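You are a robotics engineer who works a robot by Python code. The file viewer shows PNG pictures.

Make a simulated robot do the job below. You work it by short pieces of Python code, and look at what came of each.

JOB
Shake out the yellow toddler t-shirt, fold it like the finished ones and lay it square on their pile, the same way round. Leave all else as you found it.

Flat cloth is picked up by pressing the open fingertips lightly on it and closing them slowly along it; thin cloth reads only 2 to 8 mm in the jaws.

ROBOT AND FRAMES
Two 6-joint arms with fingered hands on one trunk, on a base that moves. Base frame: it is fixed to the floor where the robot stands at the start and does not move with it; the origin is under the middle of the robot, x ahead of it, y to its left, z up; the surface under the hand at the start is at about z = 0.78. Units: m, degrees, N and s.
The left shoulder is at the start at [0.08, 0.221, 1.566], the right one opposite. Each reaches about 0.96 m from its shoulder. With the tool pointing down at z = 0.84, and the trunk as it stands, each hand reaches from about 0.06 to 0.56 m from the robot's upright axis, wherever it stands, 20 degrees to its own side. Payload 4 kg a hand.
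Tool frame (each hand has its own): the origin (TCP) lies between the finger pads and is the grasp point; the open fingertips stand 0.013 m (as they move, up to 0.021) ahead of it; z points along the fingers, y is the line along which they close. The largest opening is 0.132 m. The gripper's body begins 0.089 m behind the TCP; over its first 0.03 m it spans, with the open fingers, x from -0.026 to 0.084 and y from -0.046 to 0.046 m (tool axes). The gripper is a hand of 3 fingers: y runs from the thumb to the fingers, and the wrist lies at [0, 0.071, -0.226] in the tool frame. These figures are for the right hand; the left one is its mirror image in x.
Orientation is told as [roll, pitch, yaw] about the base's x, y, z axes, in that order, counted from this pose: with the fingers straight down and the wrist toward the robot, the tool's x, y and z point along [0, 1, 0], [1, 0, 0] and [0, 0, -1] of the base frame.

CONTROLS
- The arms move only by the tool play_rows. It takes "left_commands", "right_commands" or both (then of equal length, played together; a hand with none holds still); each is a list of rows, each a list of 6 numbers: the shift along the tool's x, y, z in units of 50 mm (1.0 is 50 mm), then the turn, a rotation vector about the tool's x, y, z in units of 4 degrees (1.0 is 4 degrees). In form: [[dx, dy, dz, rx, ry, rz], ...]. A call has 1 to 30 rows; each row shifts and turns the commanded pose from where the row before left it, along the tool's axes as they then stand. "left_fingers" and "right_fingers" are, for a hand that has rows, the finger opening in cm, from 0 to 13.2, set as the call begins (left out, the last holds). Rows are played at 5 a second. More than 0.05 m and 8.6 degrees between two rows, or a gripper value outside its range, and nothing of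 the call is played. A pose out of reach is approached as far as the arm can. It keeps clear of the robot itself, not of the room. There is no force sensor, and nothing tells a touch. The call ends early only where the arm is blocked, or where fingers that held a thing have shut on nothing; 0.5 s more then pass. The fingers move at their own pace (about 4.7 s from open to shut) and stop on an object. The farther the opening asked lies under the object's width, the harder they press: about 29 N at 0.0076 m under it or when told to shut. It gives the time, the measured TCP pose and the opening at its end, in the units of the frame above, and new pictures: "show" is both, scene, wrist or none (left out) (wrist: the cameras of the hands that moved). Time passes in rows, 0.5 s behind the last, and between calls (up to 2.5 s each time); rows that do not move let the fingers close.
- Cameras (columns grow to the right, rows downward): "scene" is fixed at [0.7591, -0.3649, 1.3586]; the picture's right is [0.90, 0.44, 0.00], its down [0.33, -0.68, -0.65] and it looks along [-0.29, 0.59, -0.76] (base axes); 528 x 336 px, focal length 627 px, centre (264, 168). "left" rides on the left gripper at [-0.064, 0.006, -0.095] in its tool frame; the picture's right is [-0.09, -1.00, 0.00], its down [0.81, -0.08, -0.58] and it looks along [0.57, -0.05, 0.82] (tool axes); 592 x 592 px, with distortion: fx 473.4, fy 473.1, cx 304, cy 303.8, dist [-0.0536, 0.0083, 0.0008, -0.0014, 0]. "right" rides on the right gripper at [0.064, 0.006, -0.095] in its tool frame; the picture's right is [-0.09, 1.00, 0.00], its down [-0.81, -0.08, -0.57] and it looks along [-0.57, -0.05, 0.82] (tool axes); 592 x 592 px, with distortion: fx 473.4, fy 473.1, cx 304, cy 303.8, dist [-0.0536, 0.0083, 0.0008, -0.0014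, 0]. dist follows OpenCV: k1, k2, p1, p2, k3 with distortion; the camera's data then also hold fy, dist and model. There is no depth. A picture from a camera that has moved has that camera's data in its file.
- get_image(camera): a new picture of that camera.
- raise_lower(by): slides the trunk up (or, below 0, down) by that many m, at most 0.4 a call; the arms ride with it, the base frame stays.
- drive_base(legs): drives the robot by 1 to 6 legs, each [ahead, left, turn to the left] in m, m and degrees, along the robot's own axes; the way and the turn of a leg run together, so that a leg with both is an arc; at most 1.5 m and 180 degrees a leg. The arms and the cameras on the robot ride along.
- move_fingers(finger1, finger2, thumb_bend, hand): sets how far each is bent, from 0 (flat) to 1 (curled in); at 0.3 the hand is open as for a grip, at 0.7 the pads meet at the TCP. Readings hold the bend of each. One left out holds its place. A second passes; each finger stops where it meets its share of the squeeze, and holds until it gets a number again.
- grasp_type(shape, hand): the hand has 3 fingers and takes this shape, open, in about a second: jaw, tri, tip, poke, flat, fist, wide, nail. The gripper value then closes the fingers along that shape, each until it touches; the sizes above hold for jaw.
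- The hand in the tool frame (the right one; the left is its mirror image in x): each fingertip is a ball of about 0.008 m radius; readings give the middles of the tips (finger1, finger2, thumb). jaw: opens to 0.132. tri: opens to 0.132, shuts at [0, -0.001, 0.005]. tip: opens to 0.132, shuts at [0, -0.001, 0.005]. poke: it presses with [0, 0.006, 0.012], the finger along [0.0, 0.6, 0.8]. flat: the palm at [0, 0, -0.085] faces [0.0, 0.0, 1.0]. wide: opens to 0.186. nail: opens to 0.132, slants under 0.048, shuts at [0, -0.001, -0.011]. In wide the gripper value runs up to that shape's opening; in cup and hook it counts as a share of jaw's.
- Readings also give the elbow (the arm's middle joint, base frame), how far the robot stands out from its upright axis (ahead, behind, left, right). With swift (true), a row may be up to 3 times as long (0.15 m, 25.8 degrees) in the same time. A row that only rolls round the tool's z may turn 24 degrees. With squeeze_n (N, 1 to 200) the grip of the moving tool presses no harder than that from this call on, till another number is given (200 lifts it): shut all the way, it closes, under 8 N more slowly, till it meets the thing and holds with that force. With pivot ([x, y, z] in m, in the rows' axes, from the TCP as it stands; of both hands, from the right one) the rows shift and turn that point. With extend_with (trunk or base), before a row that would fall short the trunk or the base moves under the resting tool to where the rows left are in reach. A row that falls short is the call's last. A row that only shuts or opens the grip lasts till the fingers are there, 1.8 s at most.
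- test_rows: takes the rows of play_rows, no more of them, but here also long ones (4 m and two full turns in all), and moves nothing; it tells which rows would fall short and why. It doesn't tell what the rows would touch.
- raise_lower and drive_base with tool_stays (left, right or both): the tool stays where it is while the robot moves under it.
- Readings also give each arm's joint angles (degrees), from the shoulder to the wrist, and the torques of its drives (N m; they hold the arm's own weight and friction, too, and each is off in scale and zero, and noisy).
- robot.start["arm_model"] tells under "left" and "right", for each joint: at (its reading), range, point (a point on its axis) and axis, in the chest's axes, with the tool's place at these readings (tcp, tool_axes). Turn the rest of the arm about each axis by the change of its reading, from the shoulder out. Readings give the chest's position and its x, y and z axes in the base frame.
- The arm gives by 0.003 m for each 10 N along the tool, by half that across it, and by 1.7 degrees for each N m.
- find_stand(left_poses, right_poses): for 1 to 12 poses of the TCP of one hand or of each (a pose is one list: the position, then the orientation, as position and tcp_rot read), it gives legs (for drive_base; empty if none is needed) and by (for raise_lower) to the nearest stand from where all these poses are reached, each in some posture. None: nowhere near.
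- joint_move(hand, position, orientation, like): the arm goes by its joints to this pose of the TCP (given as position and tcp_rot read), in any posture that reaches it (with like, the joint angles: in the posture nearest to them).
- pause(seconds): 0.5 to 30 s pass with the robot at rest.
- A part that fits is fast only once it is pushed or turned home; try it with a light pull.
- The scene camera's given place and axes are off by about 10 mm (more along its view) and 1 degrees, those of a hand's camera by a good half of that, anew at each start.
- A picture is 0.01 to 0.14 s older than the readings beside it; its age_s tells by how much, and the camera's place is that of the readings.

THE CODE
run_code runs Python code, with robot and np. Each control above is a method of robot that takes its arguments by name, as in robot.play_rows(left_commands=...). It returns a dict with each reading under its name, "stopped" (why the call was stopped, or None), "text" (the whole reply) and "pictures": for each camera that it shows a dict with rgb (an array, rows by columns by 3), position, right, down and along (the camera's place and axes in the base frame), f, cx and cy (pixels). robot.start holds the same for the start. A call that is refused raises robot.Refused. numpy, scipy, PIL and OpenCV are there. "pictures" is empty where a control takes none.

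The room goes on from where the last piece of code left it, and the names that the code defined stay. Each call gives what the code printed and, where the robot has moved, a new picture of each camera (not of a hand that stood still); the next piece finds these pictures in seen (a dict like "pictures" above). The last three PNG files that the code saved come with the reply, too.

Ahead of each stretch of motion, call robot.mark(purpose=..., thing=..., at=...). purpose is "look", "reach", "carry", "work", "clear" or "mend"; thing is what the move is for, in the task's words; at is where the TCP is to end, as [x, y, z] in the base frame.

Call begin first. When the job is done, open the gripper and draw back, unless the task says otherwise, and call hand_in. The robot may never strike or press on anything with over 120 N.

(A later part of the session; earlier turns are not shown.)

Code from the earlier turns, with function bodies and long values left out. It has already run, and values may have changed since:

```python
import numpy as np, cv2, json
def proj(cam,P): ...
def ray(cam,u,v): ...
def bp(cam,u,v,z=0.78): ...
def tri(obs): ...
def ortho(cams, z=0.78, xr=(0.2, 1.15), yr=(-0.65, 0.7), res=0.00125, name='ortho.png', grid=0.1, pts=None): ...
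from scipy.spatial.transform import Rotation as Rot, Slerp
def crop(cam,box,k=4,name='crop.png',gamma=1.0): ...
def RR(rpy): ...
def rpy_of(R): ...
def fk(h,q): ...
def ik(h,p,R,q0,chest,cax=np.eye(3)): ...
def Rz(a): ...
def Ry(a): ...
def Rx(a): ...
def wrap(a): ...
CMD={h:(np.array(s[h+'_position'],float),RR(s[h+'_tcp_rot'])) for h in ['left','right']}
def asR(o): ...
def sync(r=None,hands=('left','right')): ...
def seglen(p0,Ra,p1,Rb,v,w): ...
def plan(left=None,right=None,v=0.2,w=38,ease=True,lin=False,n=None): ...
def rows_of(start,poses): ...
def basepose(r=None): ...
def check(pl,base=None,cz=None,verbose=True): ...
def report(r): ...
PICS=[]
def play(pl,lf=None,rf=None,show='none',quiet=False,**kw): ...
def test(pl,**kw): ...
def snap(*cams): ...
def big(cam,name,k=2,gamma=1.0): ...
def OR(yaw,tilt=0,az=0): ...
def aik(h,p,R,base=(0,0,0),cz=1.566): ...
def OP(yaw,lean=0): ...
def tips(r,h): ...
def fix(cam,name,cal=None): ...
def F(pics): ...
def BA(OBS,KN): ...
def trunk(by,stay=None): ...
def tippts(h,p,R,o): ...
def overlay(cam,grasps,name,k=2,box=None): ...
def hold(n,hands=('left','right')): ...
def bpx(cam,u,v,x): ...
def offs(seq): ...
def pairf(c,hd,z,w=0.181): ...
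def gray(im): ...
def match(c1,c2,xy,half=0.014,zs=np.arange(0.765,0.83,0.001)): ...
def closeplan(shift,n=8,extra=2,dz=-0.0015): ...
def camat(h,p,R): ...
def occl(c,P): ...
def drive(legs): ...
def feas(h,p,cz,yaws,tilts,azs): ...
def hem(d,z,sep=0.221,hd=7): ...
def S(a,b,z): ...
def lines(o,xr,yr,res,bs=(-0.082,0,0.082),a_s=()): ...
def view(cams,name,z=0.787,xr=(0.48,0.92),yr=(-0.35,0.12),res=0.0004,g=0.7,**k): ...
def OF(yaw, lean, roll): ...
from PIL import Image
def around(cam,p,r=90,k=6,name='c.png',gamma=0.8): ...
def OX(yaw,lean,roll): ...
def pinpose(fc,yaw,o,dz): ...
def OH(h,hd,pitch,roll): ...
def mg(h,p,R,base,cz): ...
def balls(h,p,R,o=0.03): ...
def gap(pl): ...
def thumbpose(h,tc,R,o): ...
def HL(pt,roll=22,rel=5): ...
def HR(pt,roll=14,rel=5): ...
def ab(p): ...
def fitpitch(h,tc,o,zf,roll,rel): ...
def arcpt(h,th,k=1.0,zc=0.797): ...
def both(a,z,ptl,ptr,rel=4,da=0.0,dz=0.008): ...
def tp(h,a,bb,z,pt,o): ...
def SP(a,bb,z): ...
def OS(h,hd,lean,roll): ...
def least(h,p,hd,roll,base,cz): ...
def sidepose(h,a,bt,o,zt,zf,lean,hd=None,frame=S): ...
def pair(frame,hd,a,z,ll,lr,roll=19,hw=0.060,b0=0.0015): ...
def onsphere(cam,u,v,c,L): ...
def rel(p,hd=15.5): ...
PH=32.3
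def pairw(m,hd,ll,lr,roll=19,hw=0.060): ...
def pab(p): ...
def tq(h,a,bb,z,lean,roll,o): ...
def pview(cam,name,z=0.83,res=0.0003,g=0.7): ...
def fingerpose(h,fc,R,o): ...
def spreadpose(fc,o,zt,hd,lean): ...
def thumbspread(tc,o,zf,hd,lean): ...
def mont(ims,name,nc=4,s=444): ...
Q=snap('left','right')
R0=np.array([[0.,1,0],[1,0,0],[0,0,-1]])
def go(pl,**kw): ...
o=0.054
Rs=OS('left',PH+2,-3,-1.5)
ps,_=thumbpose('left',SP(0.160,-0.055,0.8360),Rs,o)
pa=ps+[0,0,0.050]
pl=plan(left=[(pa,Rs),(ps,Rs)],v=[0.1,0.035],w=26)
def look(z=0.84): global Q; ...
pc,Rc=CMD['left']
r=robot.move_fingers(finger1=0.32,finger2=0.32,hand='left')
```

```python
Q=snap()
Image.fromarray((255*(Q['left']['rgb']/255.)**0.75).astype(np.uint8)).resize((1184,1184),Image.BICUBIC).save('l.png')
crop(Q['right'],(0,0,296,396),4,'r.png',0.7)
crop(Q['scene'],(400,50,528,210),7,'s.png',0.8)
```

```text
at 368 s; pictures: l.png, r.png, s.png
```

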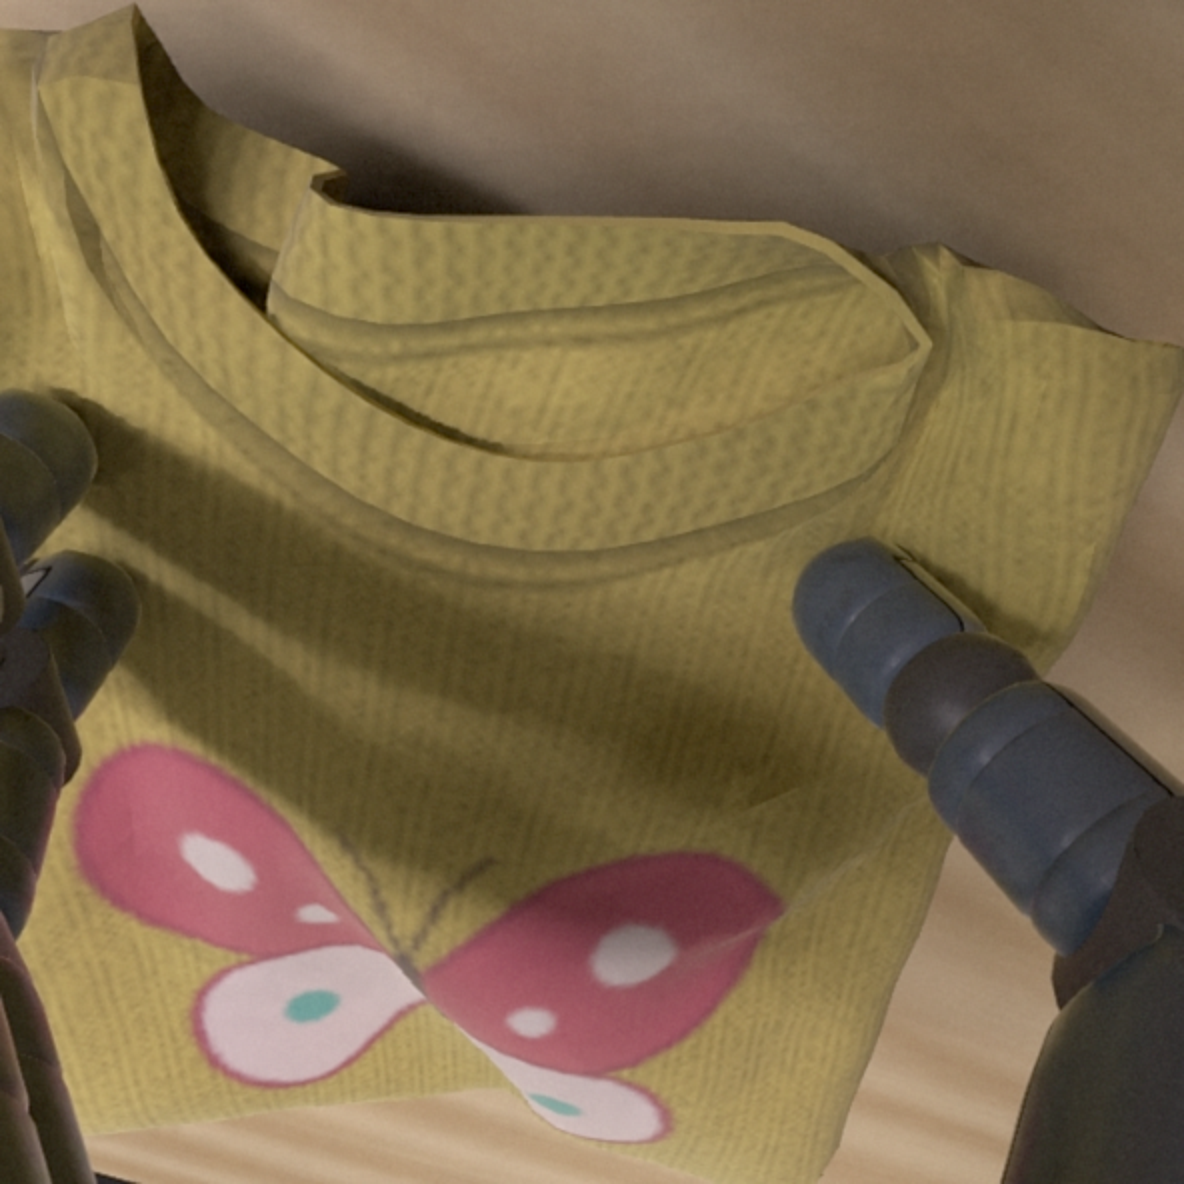

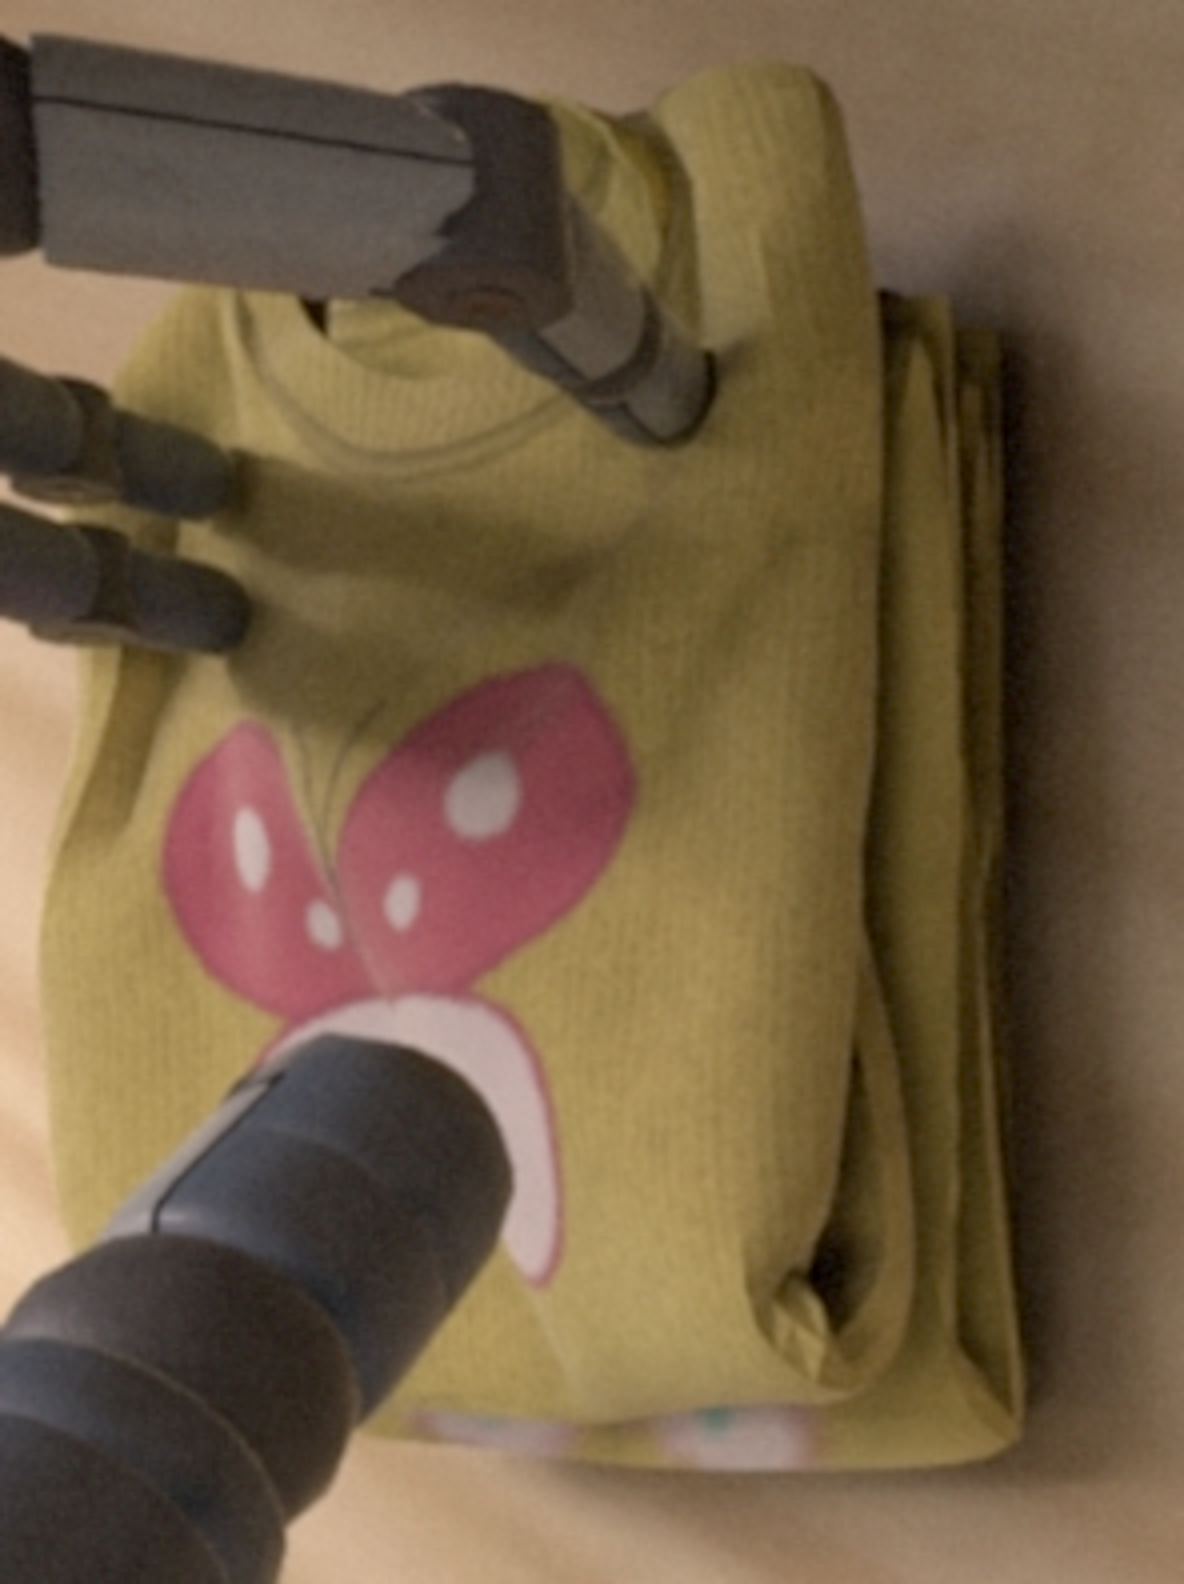

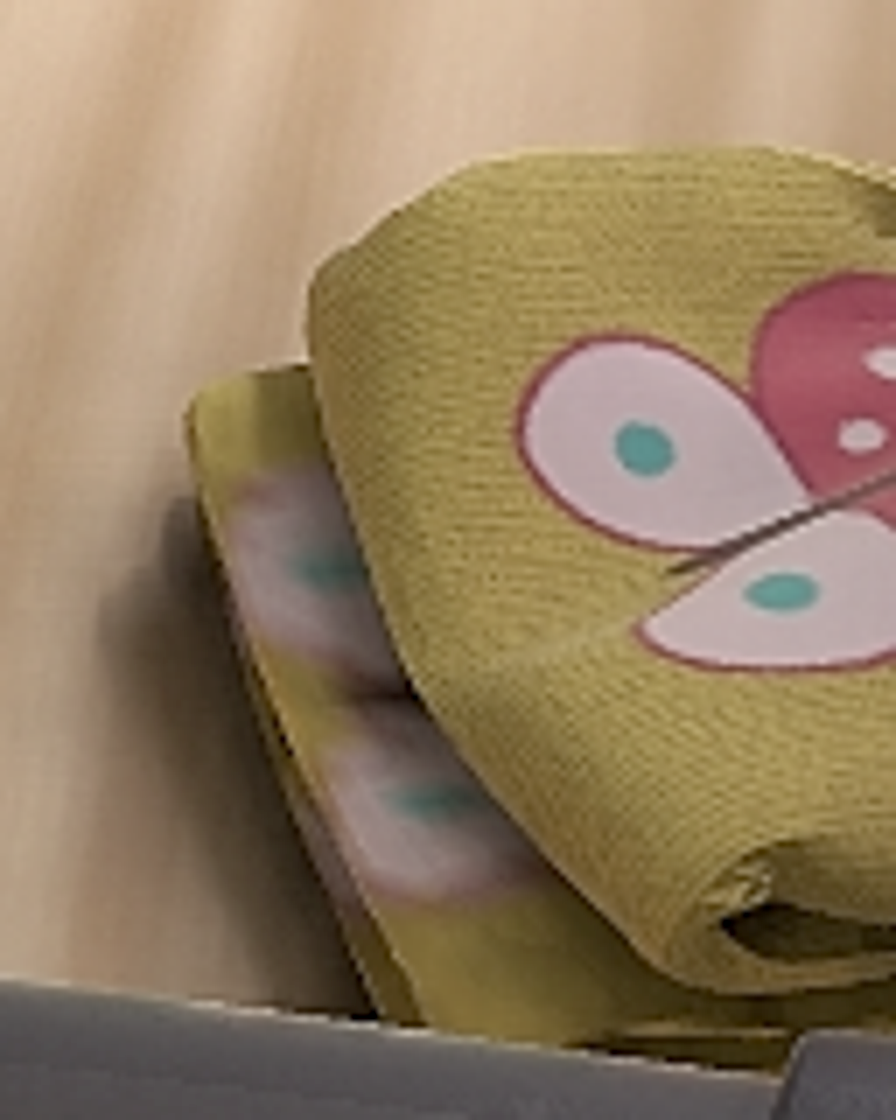

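```python
S_=lambda u,v:(Q['scene'],400+u/7,50+v/7)
L_=lambda u,v:(Q['left'],u/2,v/2)
R_=lambda u,v:(Q['right'],u/4,v/4)
for n,ob in {'L big':[L_(217,862),R_(251,848)],'R big':[L_(634,955),R_(483,797)],'L small':[L_(316,913),R_(324,925),S_(860,436)],'R small':[L_(531,1022),R_(402,901)],'L dot':[L_(312,1006),S_(644,448)],'R dot':[L_(555,1105),S_(782,591)],'Rlow tip':[R_(542,1286),S_(638,628)],'R fold corner':[R_(835,1395),S_(690,985)],'pile R corner':[R_(1015,1440),S_(420,1040)],'hole':[R_(812,1275),S_(725,915)]}.items():
    P,e=tri(ob); print(n,pab(P),round(P[2],4),e)
for n,(u,v) in {'Lcorner':(310,285),'mid':(420,700),'Rcorner':(680,980),'pileL':(190,410),'pile mid':(300,790)}.items():
    print(n,[ (z,pab(bp(Q['scene'],400+u/7,50+v/7,z))) for z in (0.81,0.825)])
pview(Q['right'],'pr.png',0.82)
```

```text
L big [0.1068 0.0331] 0.8479 [array([-2.2,  2.1]), array([ 1.2, -0.4])]
R big [ 0.1069 -0.0298] 0.8544 [array([ 0.7, -0.8]), array([-0.4,  0.3])]
L small [0.093  0.0178] 0.8441 [array([ 6.1, -1. ]), array([ 5.3, -1. ]), array([-0.6, -4.2])]
R small [ 0.0934 -0.0161] 0.8593 [array([-0.4,  0.5]), array([ 0.3, -0.1])]
L dot [0.0579 0.021 ] 0.8394 [array([ 7.9, -4.9]), array([-0.6, -2.6])]
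R dot [ 0.0594 -0.0258] 0.8533 [array([ 8.9, -5.9]), array([-1.3, -3. ])]
Rlow tip [ 0.0345 -0.0338] 0.8546 [array([4.2, 0.4]), array([ 0.5, -2.1])]
R fold corner [ 0.0205 -0.0959] 0.8538 [array([16.8,  0. ]), array([ 0.3, -8.5])]
pile R corner [-0.0009 -0.0739] 0.8001 [array([-0.9,  0.1]), array([0.1, 0.6])]
hole [ 0.0347 -0.08  ] 0.8433 [array([9.2, 0. ]), array([ 0.2, -4.8])]
Lcorner [(0.81, array([0.0291, 0.093 ])), (0.825, array([0.021 , 0.0773]))]
mid [(0.81, array([ 0.0171, -0.0098])), (0.825, array([ 0.0093, -0.0226]))]
Rcorner [(0.81, array([ 0.0396, -0.0731])), (0.825, array([ 0.0313, -0.0843]))]
pileL [(0.81, array([-0.002 ,  0.0631])), (0.825, array([-0.0093,  0.0482]))]
pile mid [(0.81, array([-0.009 , -0.0272])), (0.825, array([-0.016 , -0.0396]))]
at 368 s; pictures: pr.png
```

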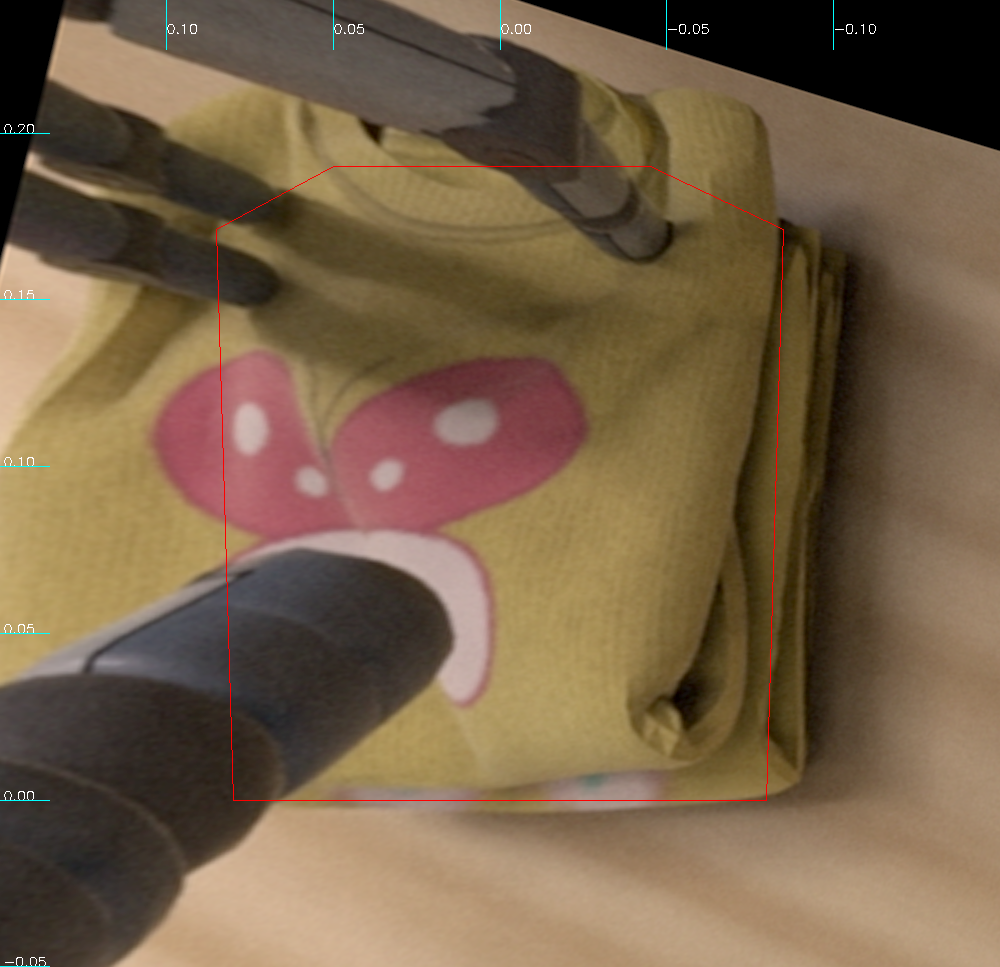

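```python
pc,Rc=CMD['left']; ab=pab(pc)
pt=SP(ab[0]-0.013,ab[1]+0.001,pc[2]+0.0012)
robot.mark(purpose='work',thing='yellow toddler t-shirt',at=[float(v_) for v_ in pt])
r=go(plan(left=[(pt,Rc)],n=4))
look()
```

```text
left 4 rows; min margin 28.0 at 3 [  3.  37.   0.  70.  34. -87. 127.] end [  3.  37.   0.  70.  34. -87. 127.]
margin 28.0 gap 0.121
t 369.3 stopped None base [0.1586, 0.0584, -0.2] cz 1.2825
  left [0.8619, 0.2486, 0.8411] [2.7, -1.8, 124.5] open 0.0911 err mm [0.8 1.1 0.8] q [2.7, 36.7, 0.0, 70.8, 33.0, -87.2, 127.2]
  right [0.8859, 0.0494, 0.9494] [27.7, 26.1, -57.5] open 0.0908 err mm [ 0.2  1.6 -0.6] q [-2.6, 46.1, 0.0, 58.7, 73.1, -102.0, 75.3]
left [0.32, 0.32, 0.54] [((0.1554, 0.0531), 0.838), ((0.1319, 0.0516), 0.8397), ((0.1486, -0.0537), 0.836)]
at 369 s; pictures: scene, left, pl.png, l.png, r.png
```

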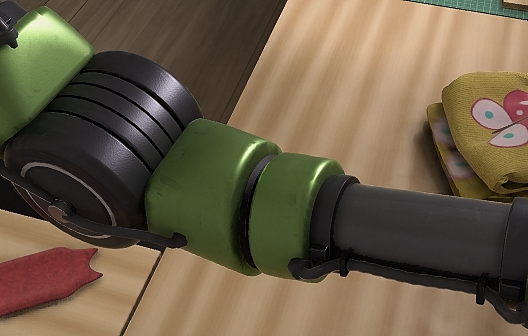

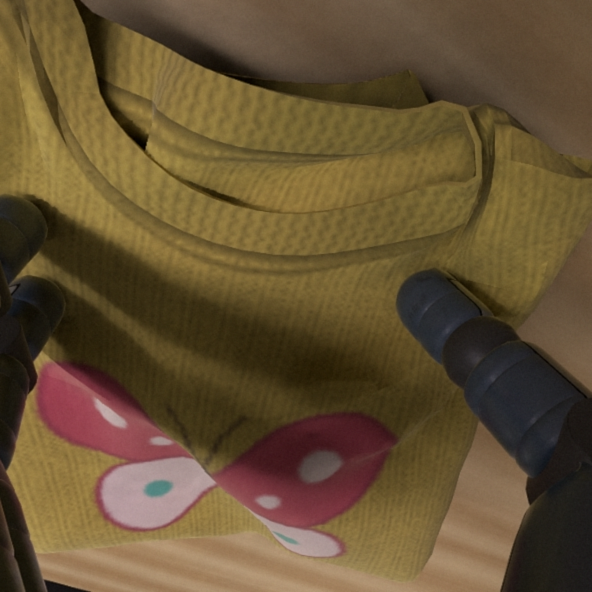

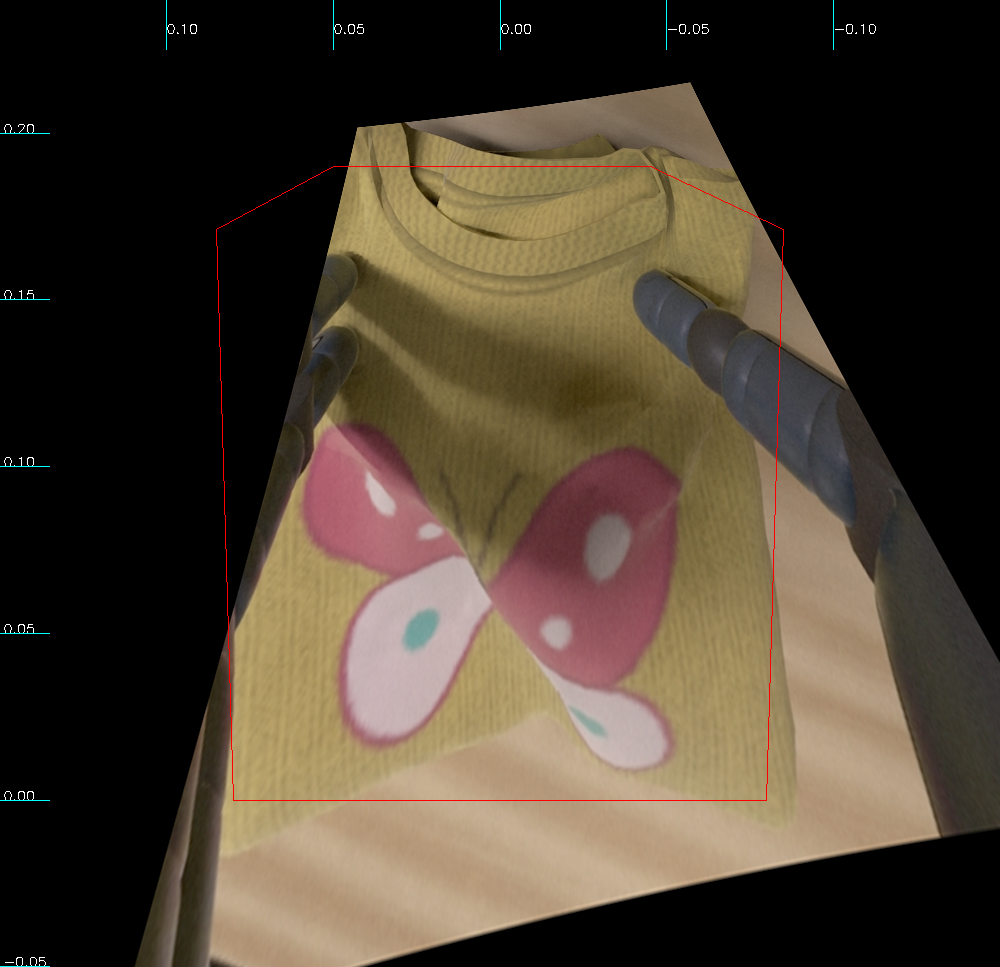

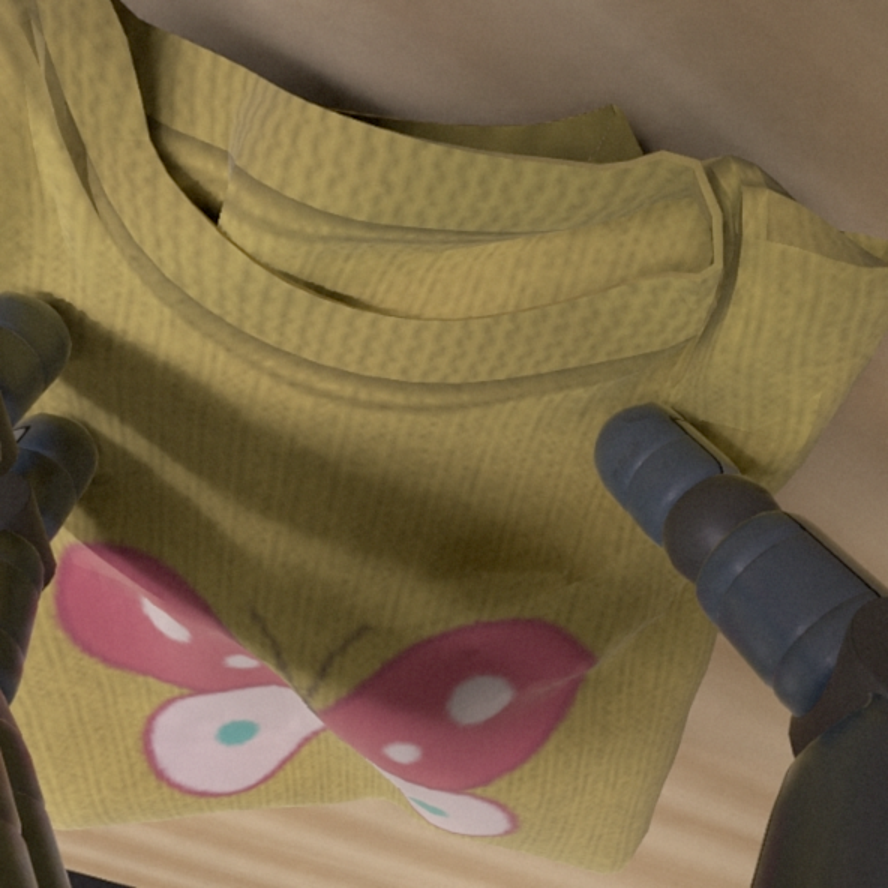

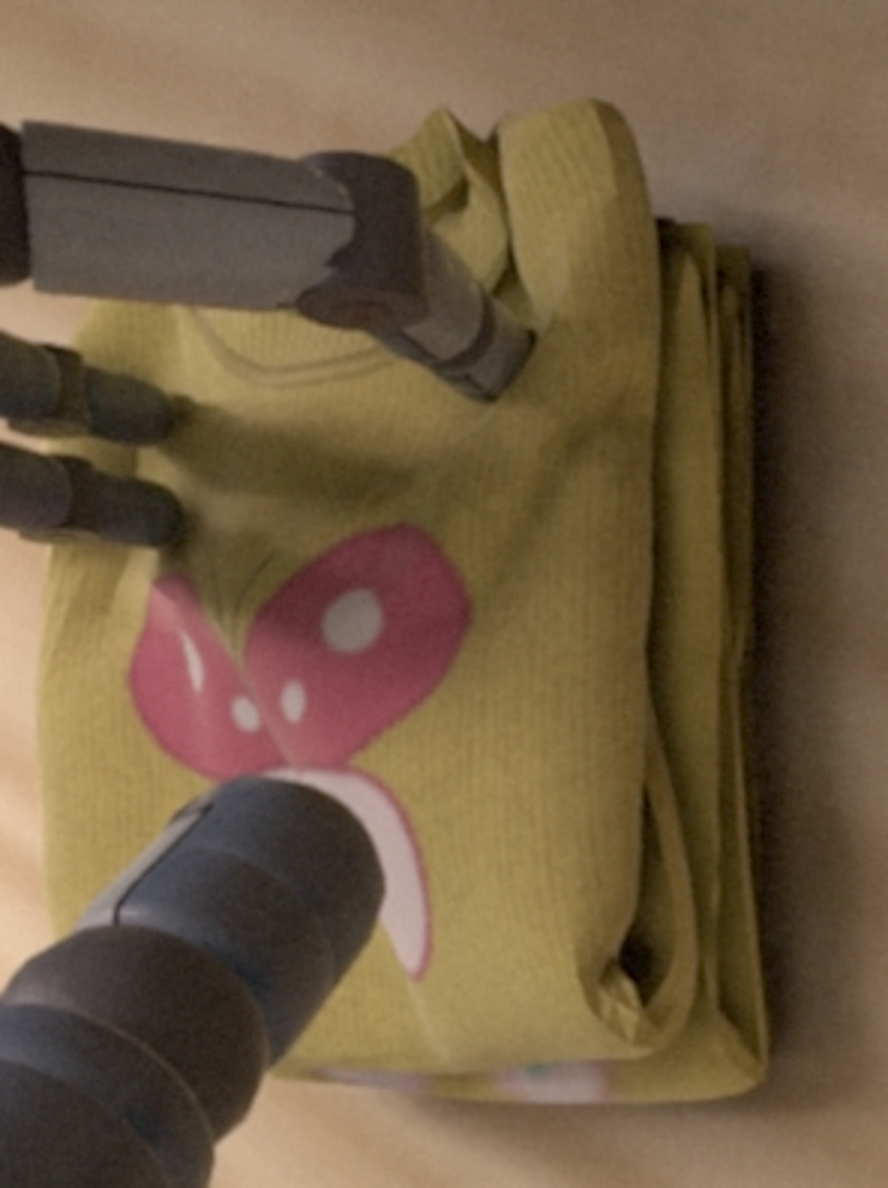

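```python
pc,Rc=CMD['left']
pt=SP(0.12,0.01,0.955)
robot.mark(purpose='clear',thing='yellow toddler t-shirt',at=[float(v_) for v_ in pt])
r=go(plan(left=[(pc+[0,0,0.035],Rc),(pt,OS('left',PH,22,0))],v=[0.05,0.13],w=30))
look(0.835)
```

```text
left 9 rows; min margin 22.2 at 8 [ -1.  26.   0. 107.  22. -93. 124.] end [ -1.  26.   0. 107.  22. -93. 124.]
margin 22.2 gap 0.11
t 371.7 stopped None base [0.1586, 0.0584, -0.2] cz 1.2825
  left [0.8244, 0.2576, 0.9554] [-22.3, 0.0, 122.3] open 0.0919 err mm [0.2 0.2 0.4] q [-0.8, 25.5, 0.0, 107.6, 22.3, -92.7, 124.3]
  right [0.886, 0.0492, 0.9493] [27.7, 26.1, -57.5] open 0.0908 err mm [ 0.3  1.4 -0.7] q [-2.6, 46.2, 0.0, 58.5, 73.1, -102.0, 75.2]
left [0.32, 0.32, 0.54] [((0.1324, 0.0803), 0.9552), ((0.1103, 0.0798), 0.9468), ((0.122, -0.0262), 0.9518)]
at 372 s; pictures: scene, left, pl.png, l.png, r.png
```

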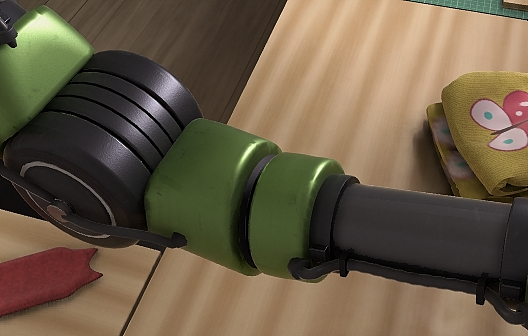

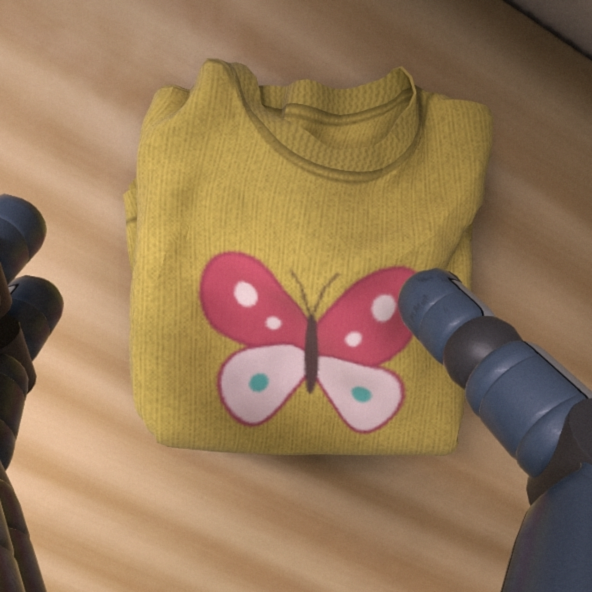

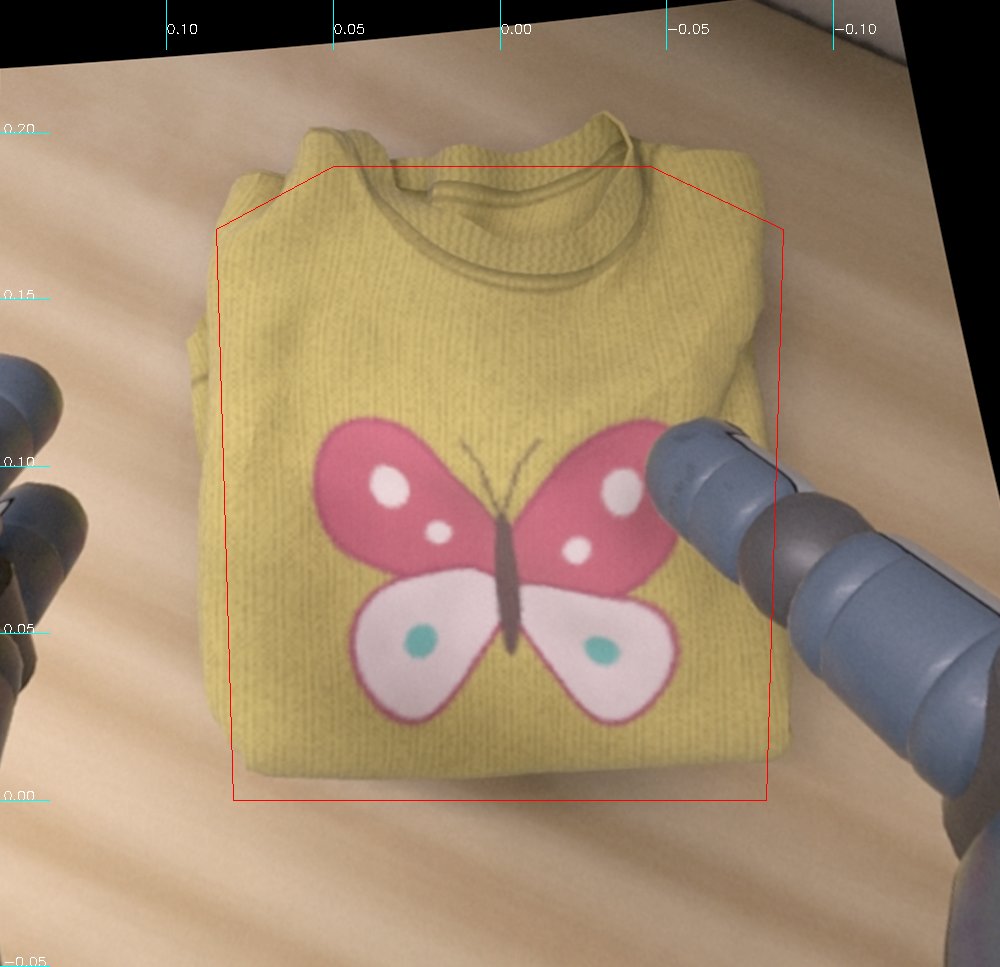

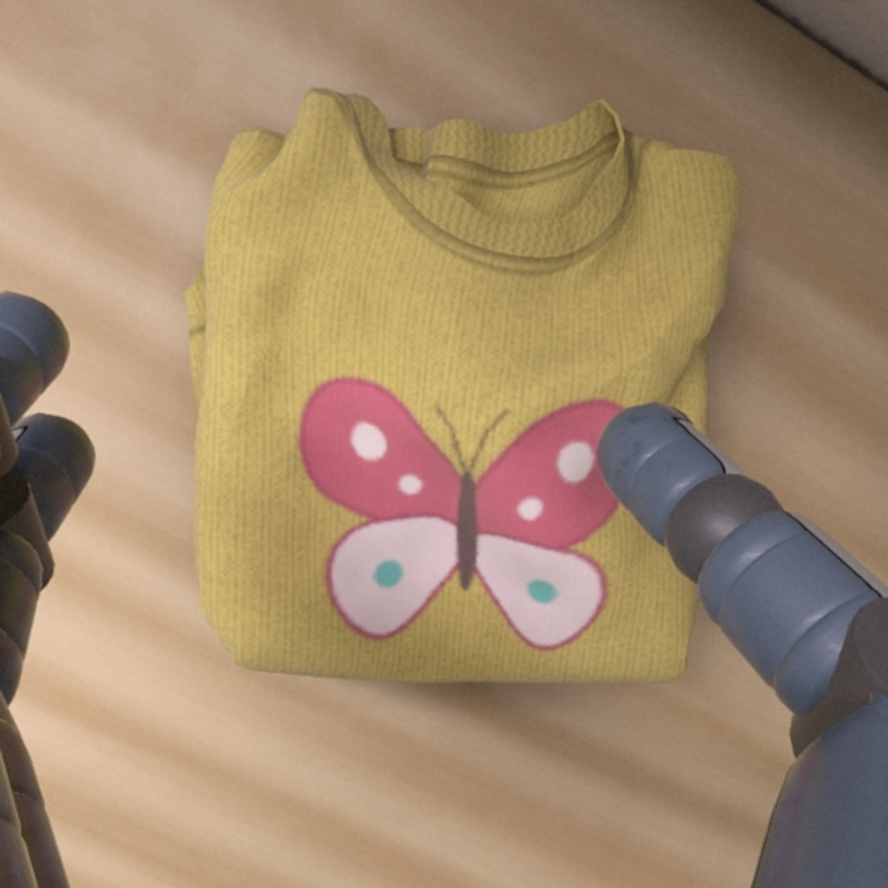

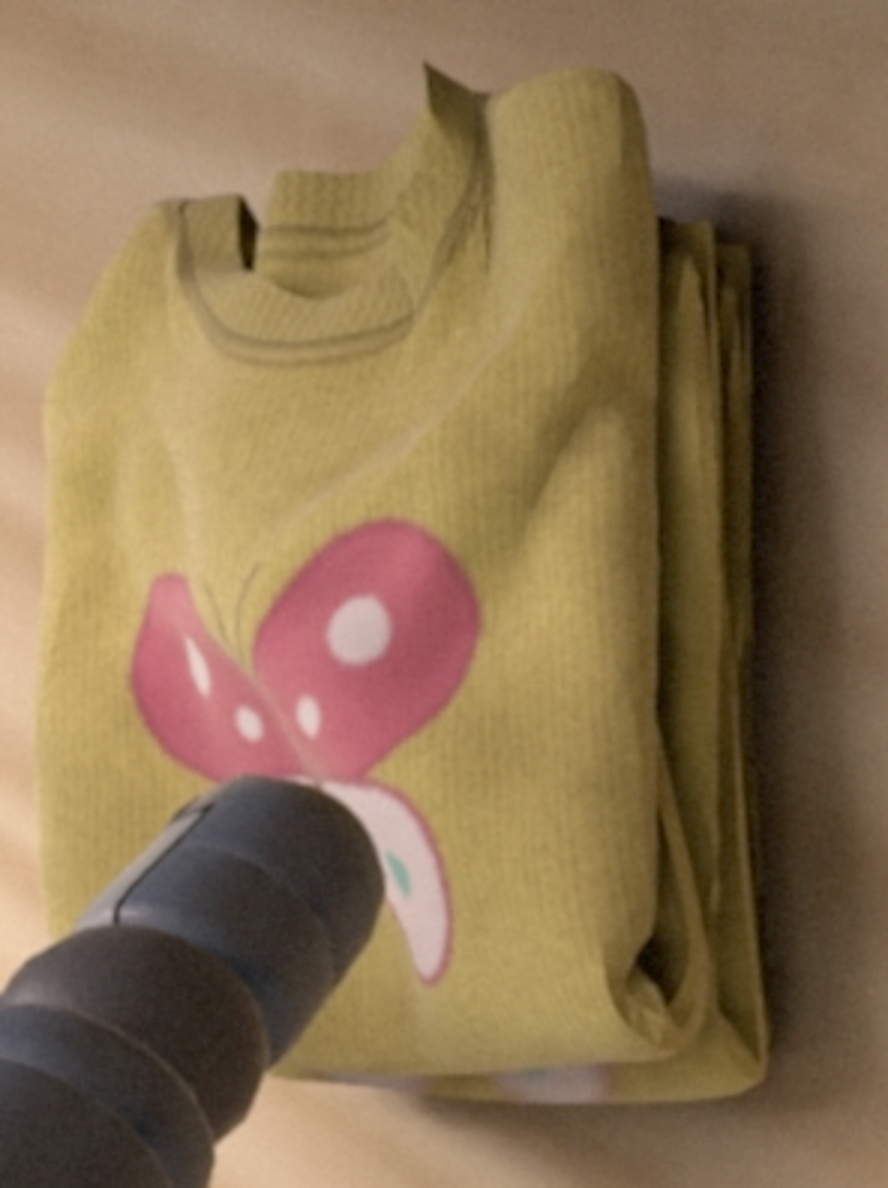

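```python
Q=snap()
L_=lambda u,v:(Q['left'],u/1.5,v/1.5)
R_=lambda u,v:(Q['right'],u/3,v/3)
for n,ob in {'L big':[L_(368,441),R_(197,665)],'R big':[L_(576,461),R_(359,630)],'L small':[L_(410,484),R_(249,723)],'R small':[L_(529,509),R_(308,717)],'R dot':[L_(541,591),R_(398,873)],'Rlow tip':[L_(548,648),R_(430,984)],'R neck':[L_(603,100),R_(426,64)],'L ant':[L_(437,408),R_(207,582)],'R ant':[L_(509,411),R_(260,563)],'V':[L_(525,271),R_(300,362)],'body top':[L_(467,474),R_(248,672)],'L neck':[L_(365,97),R_(238,195)]}.items():
    P,e=tri(ob); print(n,pab(P),round(P[2],4),e)
crop(Q['scene'],(400,50,528,210),7,'s.png',0.8)
# earlier views of the finished pile
cand=[]
for i,pp in enumerate(PICS[:81]):
    for k in ('left','right'):
        if k in pp:
            uv=proj(pp[k],SP(0.09,0,0.815))
            if np.all(np.isfinite(uv)) and 60<uv[0]<530 and 60<uv[1]<530: cand.append((i,k,uv.round(),round(float(np.linalg.norm(pp[k]['position']-SP(0.09,0,0.815))),2)))
print(cand)
```

```text
L big [0.0986 0.0319] 0.8491 [array([ 1. , -3.1]), array([-0.5,  2.2])]
R big [ 0.0992 -0.0319] 0.8581 [array([ 1., -3.]), array([-0.4,  2.5])]
L small [0.0851 0.018 ] 0.848 [array([ 0.7, -2.3]), array([-0.4,  1.7])]
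R small [ 0.0839 -0.0186] 0.8617 [array([ 0.9, -2.8]), array([-0.5,  2.1])]
R dot [ 0.0524 -0.0271] 0.8514 [array([ 0.3, -1. ]), array([-0.2,  0.7])]
Rlow tip [ 0.0305 -0.0319] 0.8505 [array([-0.2,  1. ]), array([ 0.3, -0.8])]
R neck [ 0.2119 -0.0346] 0.8269 [array([ 2.8, -6.4]), array([0.7, 5.6])]
L ant [0.113  0.0113] 0.8589 [array([ 1.6, -4.8]), array([-0.6,  3.6])]
R ant [ 0.114  -0.0097] 0.8615 [array([ 1.6, -4.5]), array([-0.5,  3.5])]
V [ 0.1546 -0.012 ] 0.8478 [array([ 1.6, -4.2]), array([0. , 3.3])]
body top [0.0937 0.0008] 0.8597 [array([ 1.5, -4.5]), array([-0.8,  3.3])]
L neck [0.2085 0.0419] 0.8154 [array([ 2.1, -6.7]), array([0.5, 4.9])]
[(0, 'left', array([278., 203.]), 0.44), (4, 'left', array([324., 319.]), 0.57), (4, 'right', array([141., 326.]), 0.68), (5, 'left', array([335., 333.]), 0.52), (5, 'right', array([117., 373.]), 0.68), (6, 'left', array([335., 333.]), 0.52), (6, 'right', array([117., 373.]), 0.67)]
at 372 s; pictures: s.png
```

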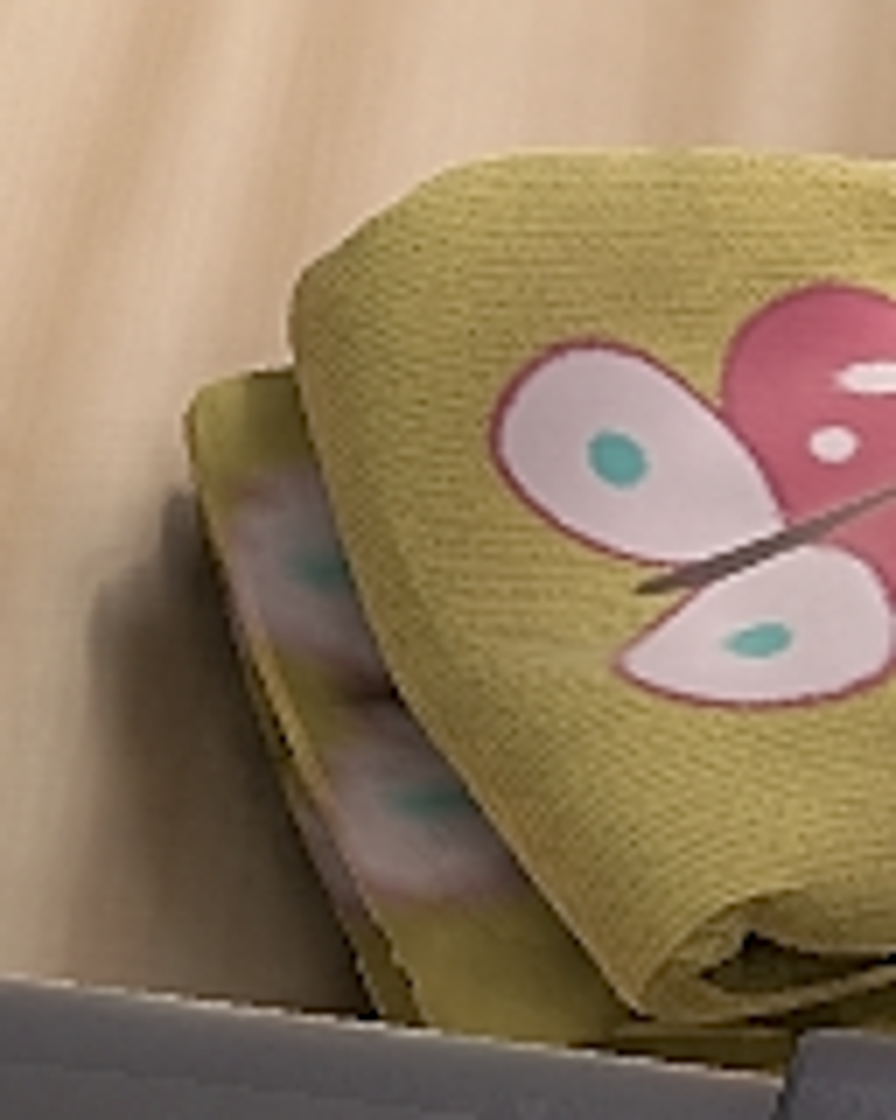

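```python
o=0.072
Rs=OS('left',PH,0,-0.5)
ps,_=thumbpose('left',SP(0.088,-0.042,0.8375),Rs,o)
print(pab(ps),ps[2],[(pab(t),round(t[2],4)) for t in tippts('left',ps,Rs,o)])
pl=plan(left=[(ps+[0,0,0.035],Rs),(ps,Rs)],v=[0.09,0.04],w=26)
robot.mark(purpose='reach',thing='yellow toddler t-shirt',at=[float(v_) for v_ in ps])
r=go(pl,lf=7.2)
look()
```

```text
[0.088 0.003] 0.8418925417896835 [(array([0.076, 0.047]), np.float64(0.8373)), (array([0.1  , 0.047]), np.float64(0.8373)), (array([ 0.088, -0.041]), np.float64(0.837))]
left 11 rows; min margin 19.6 at 5 [  2.  28.   0.  92.  33. -95. 131.] end [  2.  26.   0.  89.  33. -92. 129.]
margin 19.6 gap 0.108
t 374.5 stopped None base [0.1586, 0.0584, -0.2] cz 1.2825
  left [0.8011, 0.2347, 0.8434] [-0.2, -0.6, 122.5] open 0.0719 err mm [0.2 0.4 1.5] q [1.5, 25.5, 0.0, 89.7, 32.9, -91.6, 128.9]
  right [0.8858, 0.0492, 0.9494] [27.7, 26.1, -57.5] open 0.0908 err mm [ 0.1  1.4 -0.6] q [-2.6, 46.2, 0.0, 58.5, 73.1, -102.0, 75.2]
left [0.48, 0.48, 0.48] [((0.1007, 0.0477), 0.8396), ((0.0757, 0.0473), 0.8385), ((0.0882, -0.0416), 0.8383)]
at 374 s; pictures: scene, left, pl.png, l.png, r.png
```

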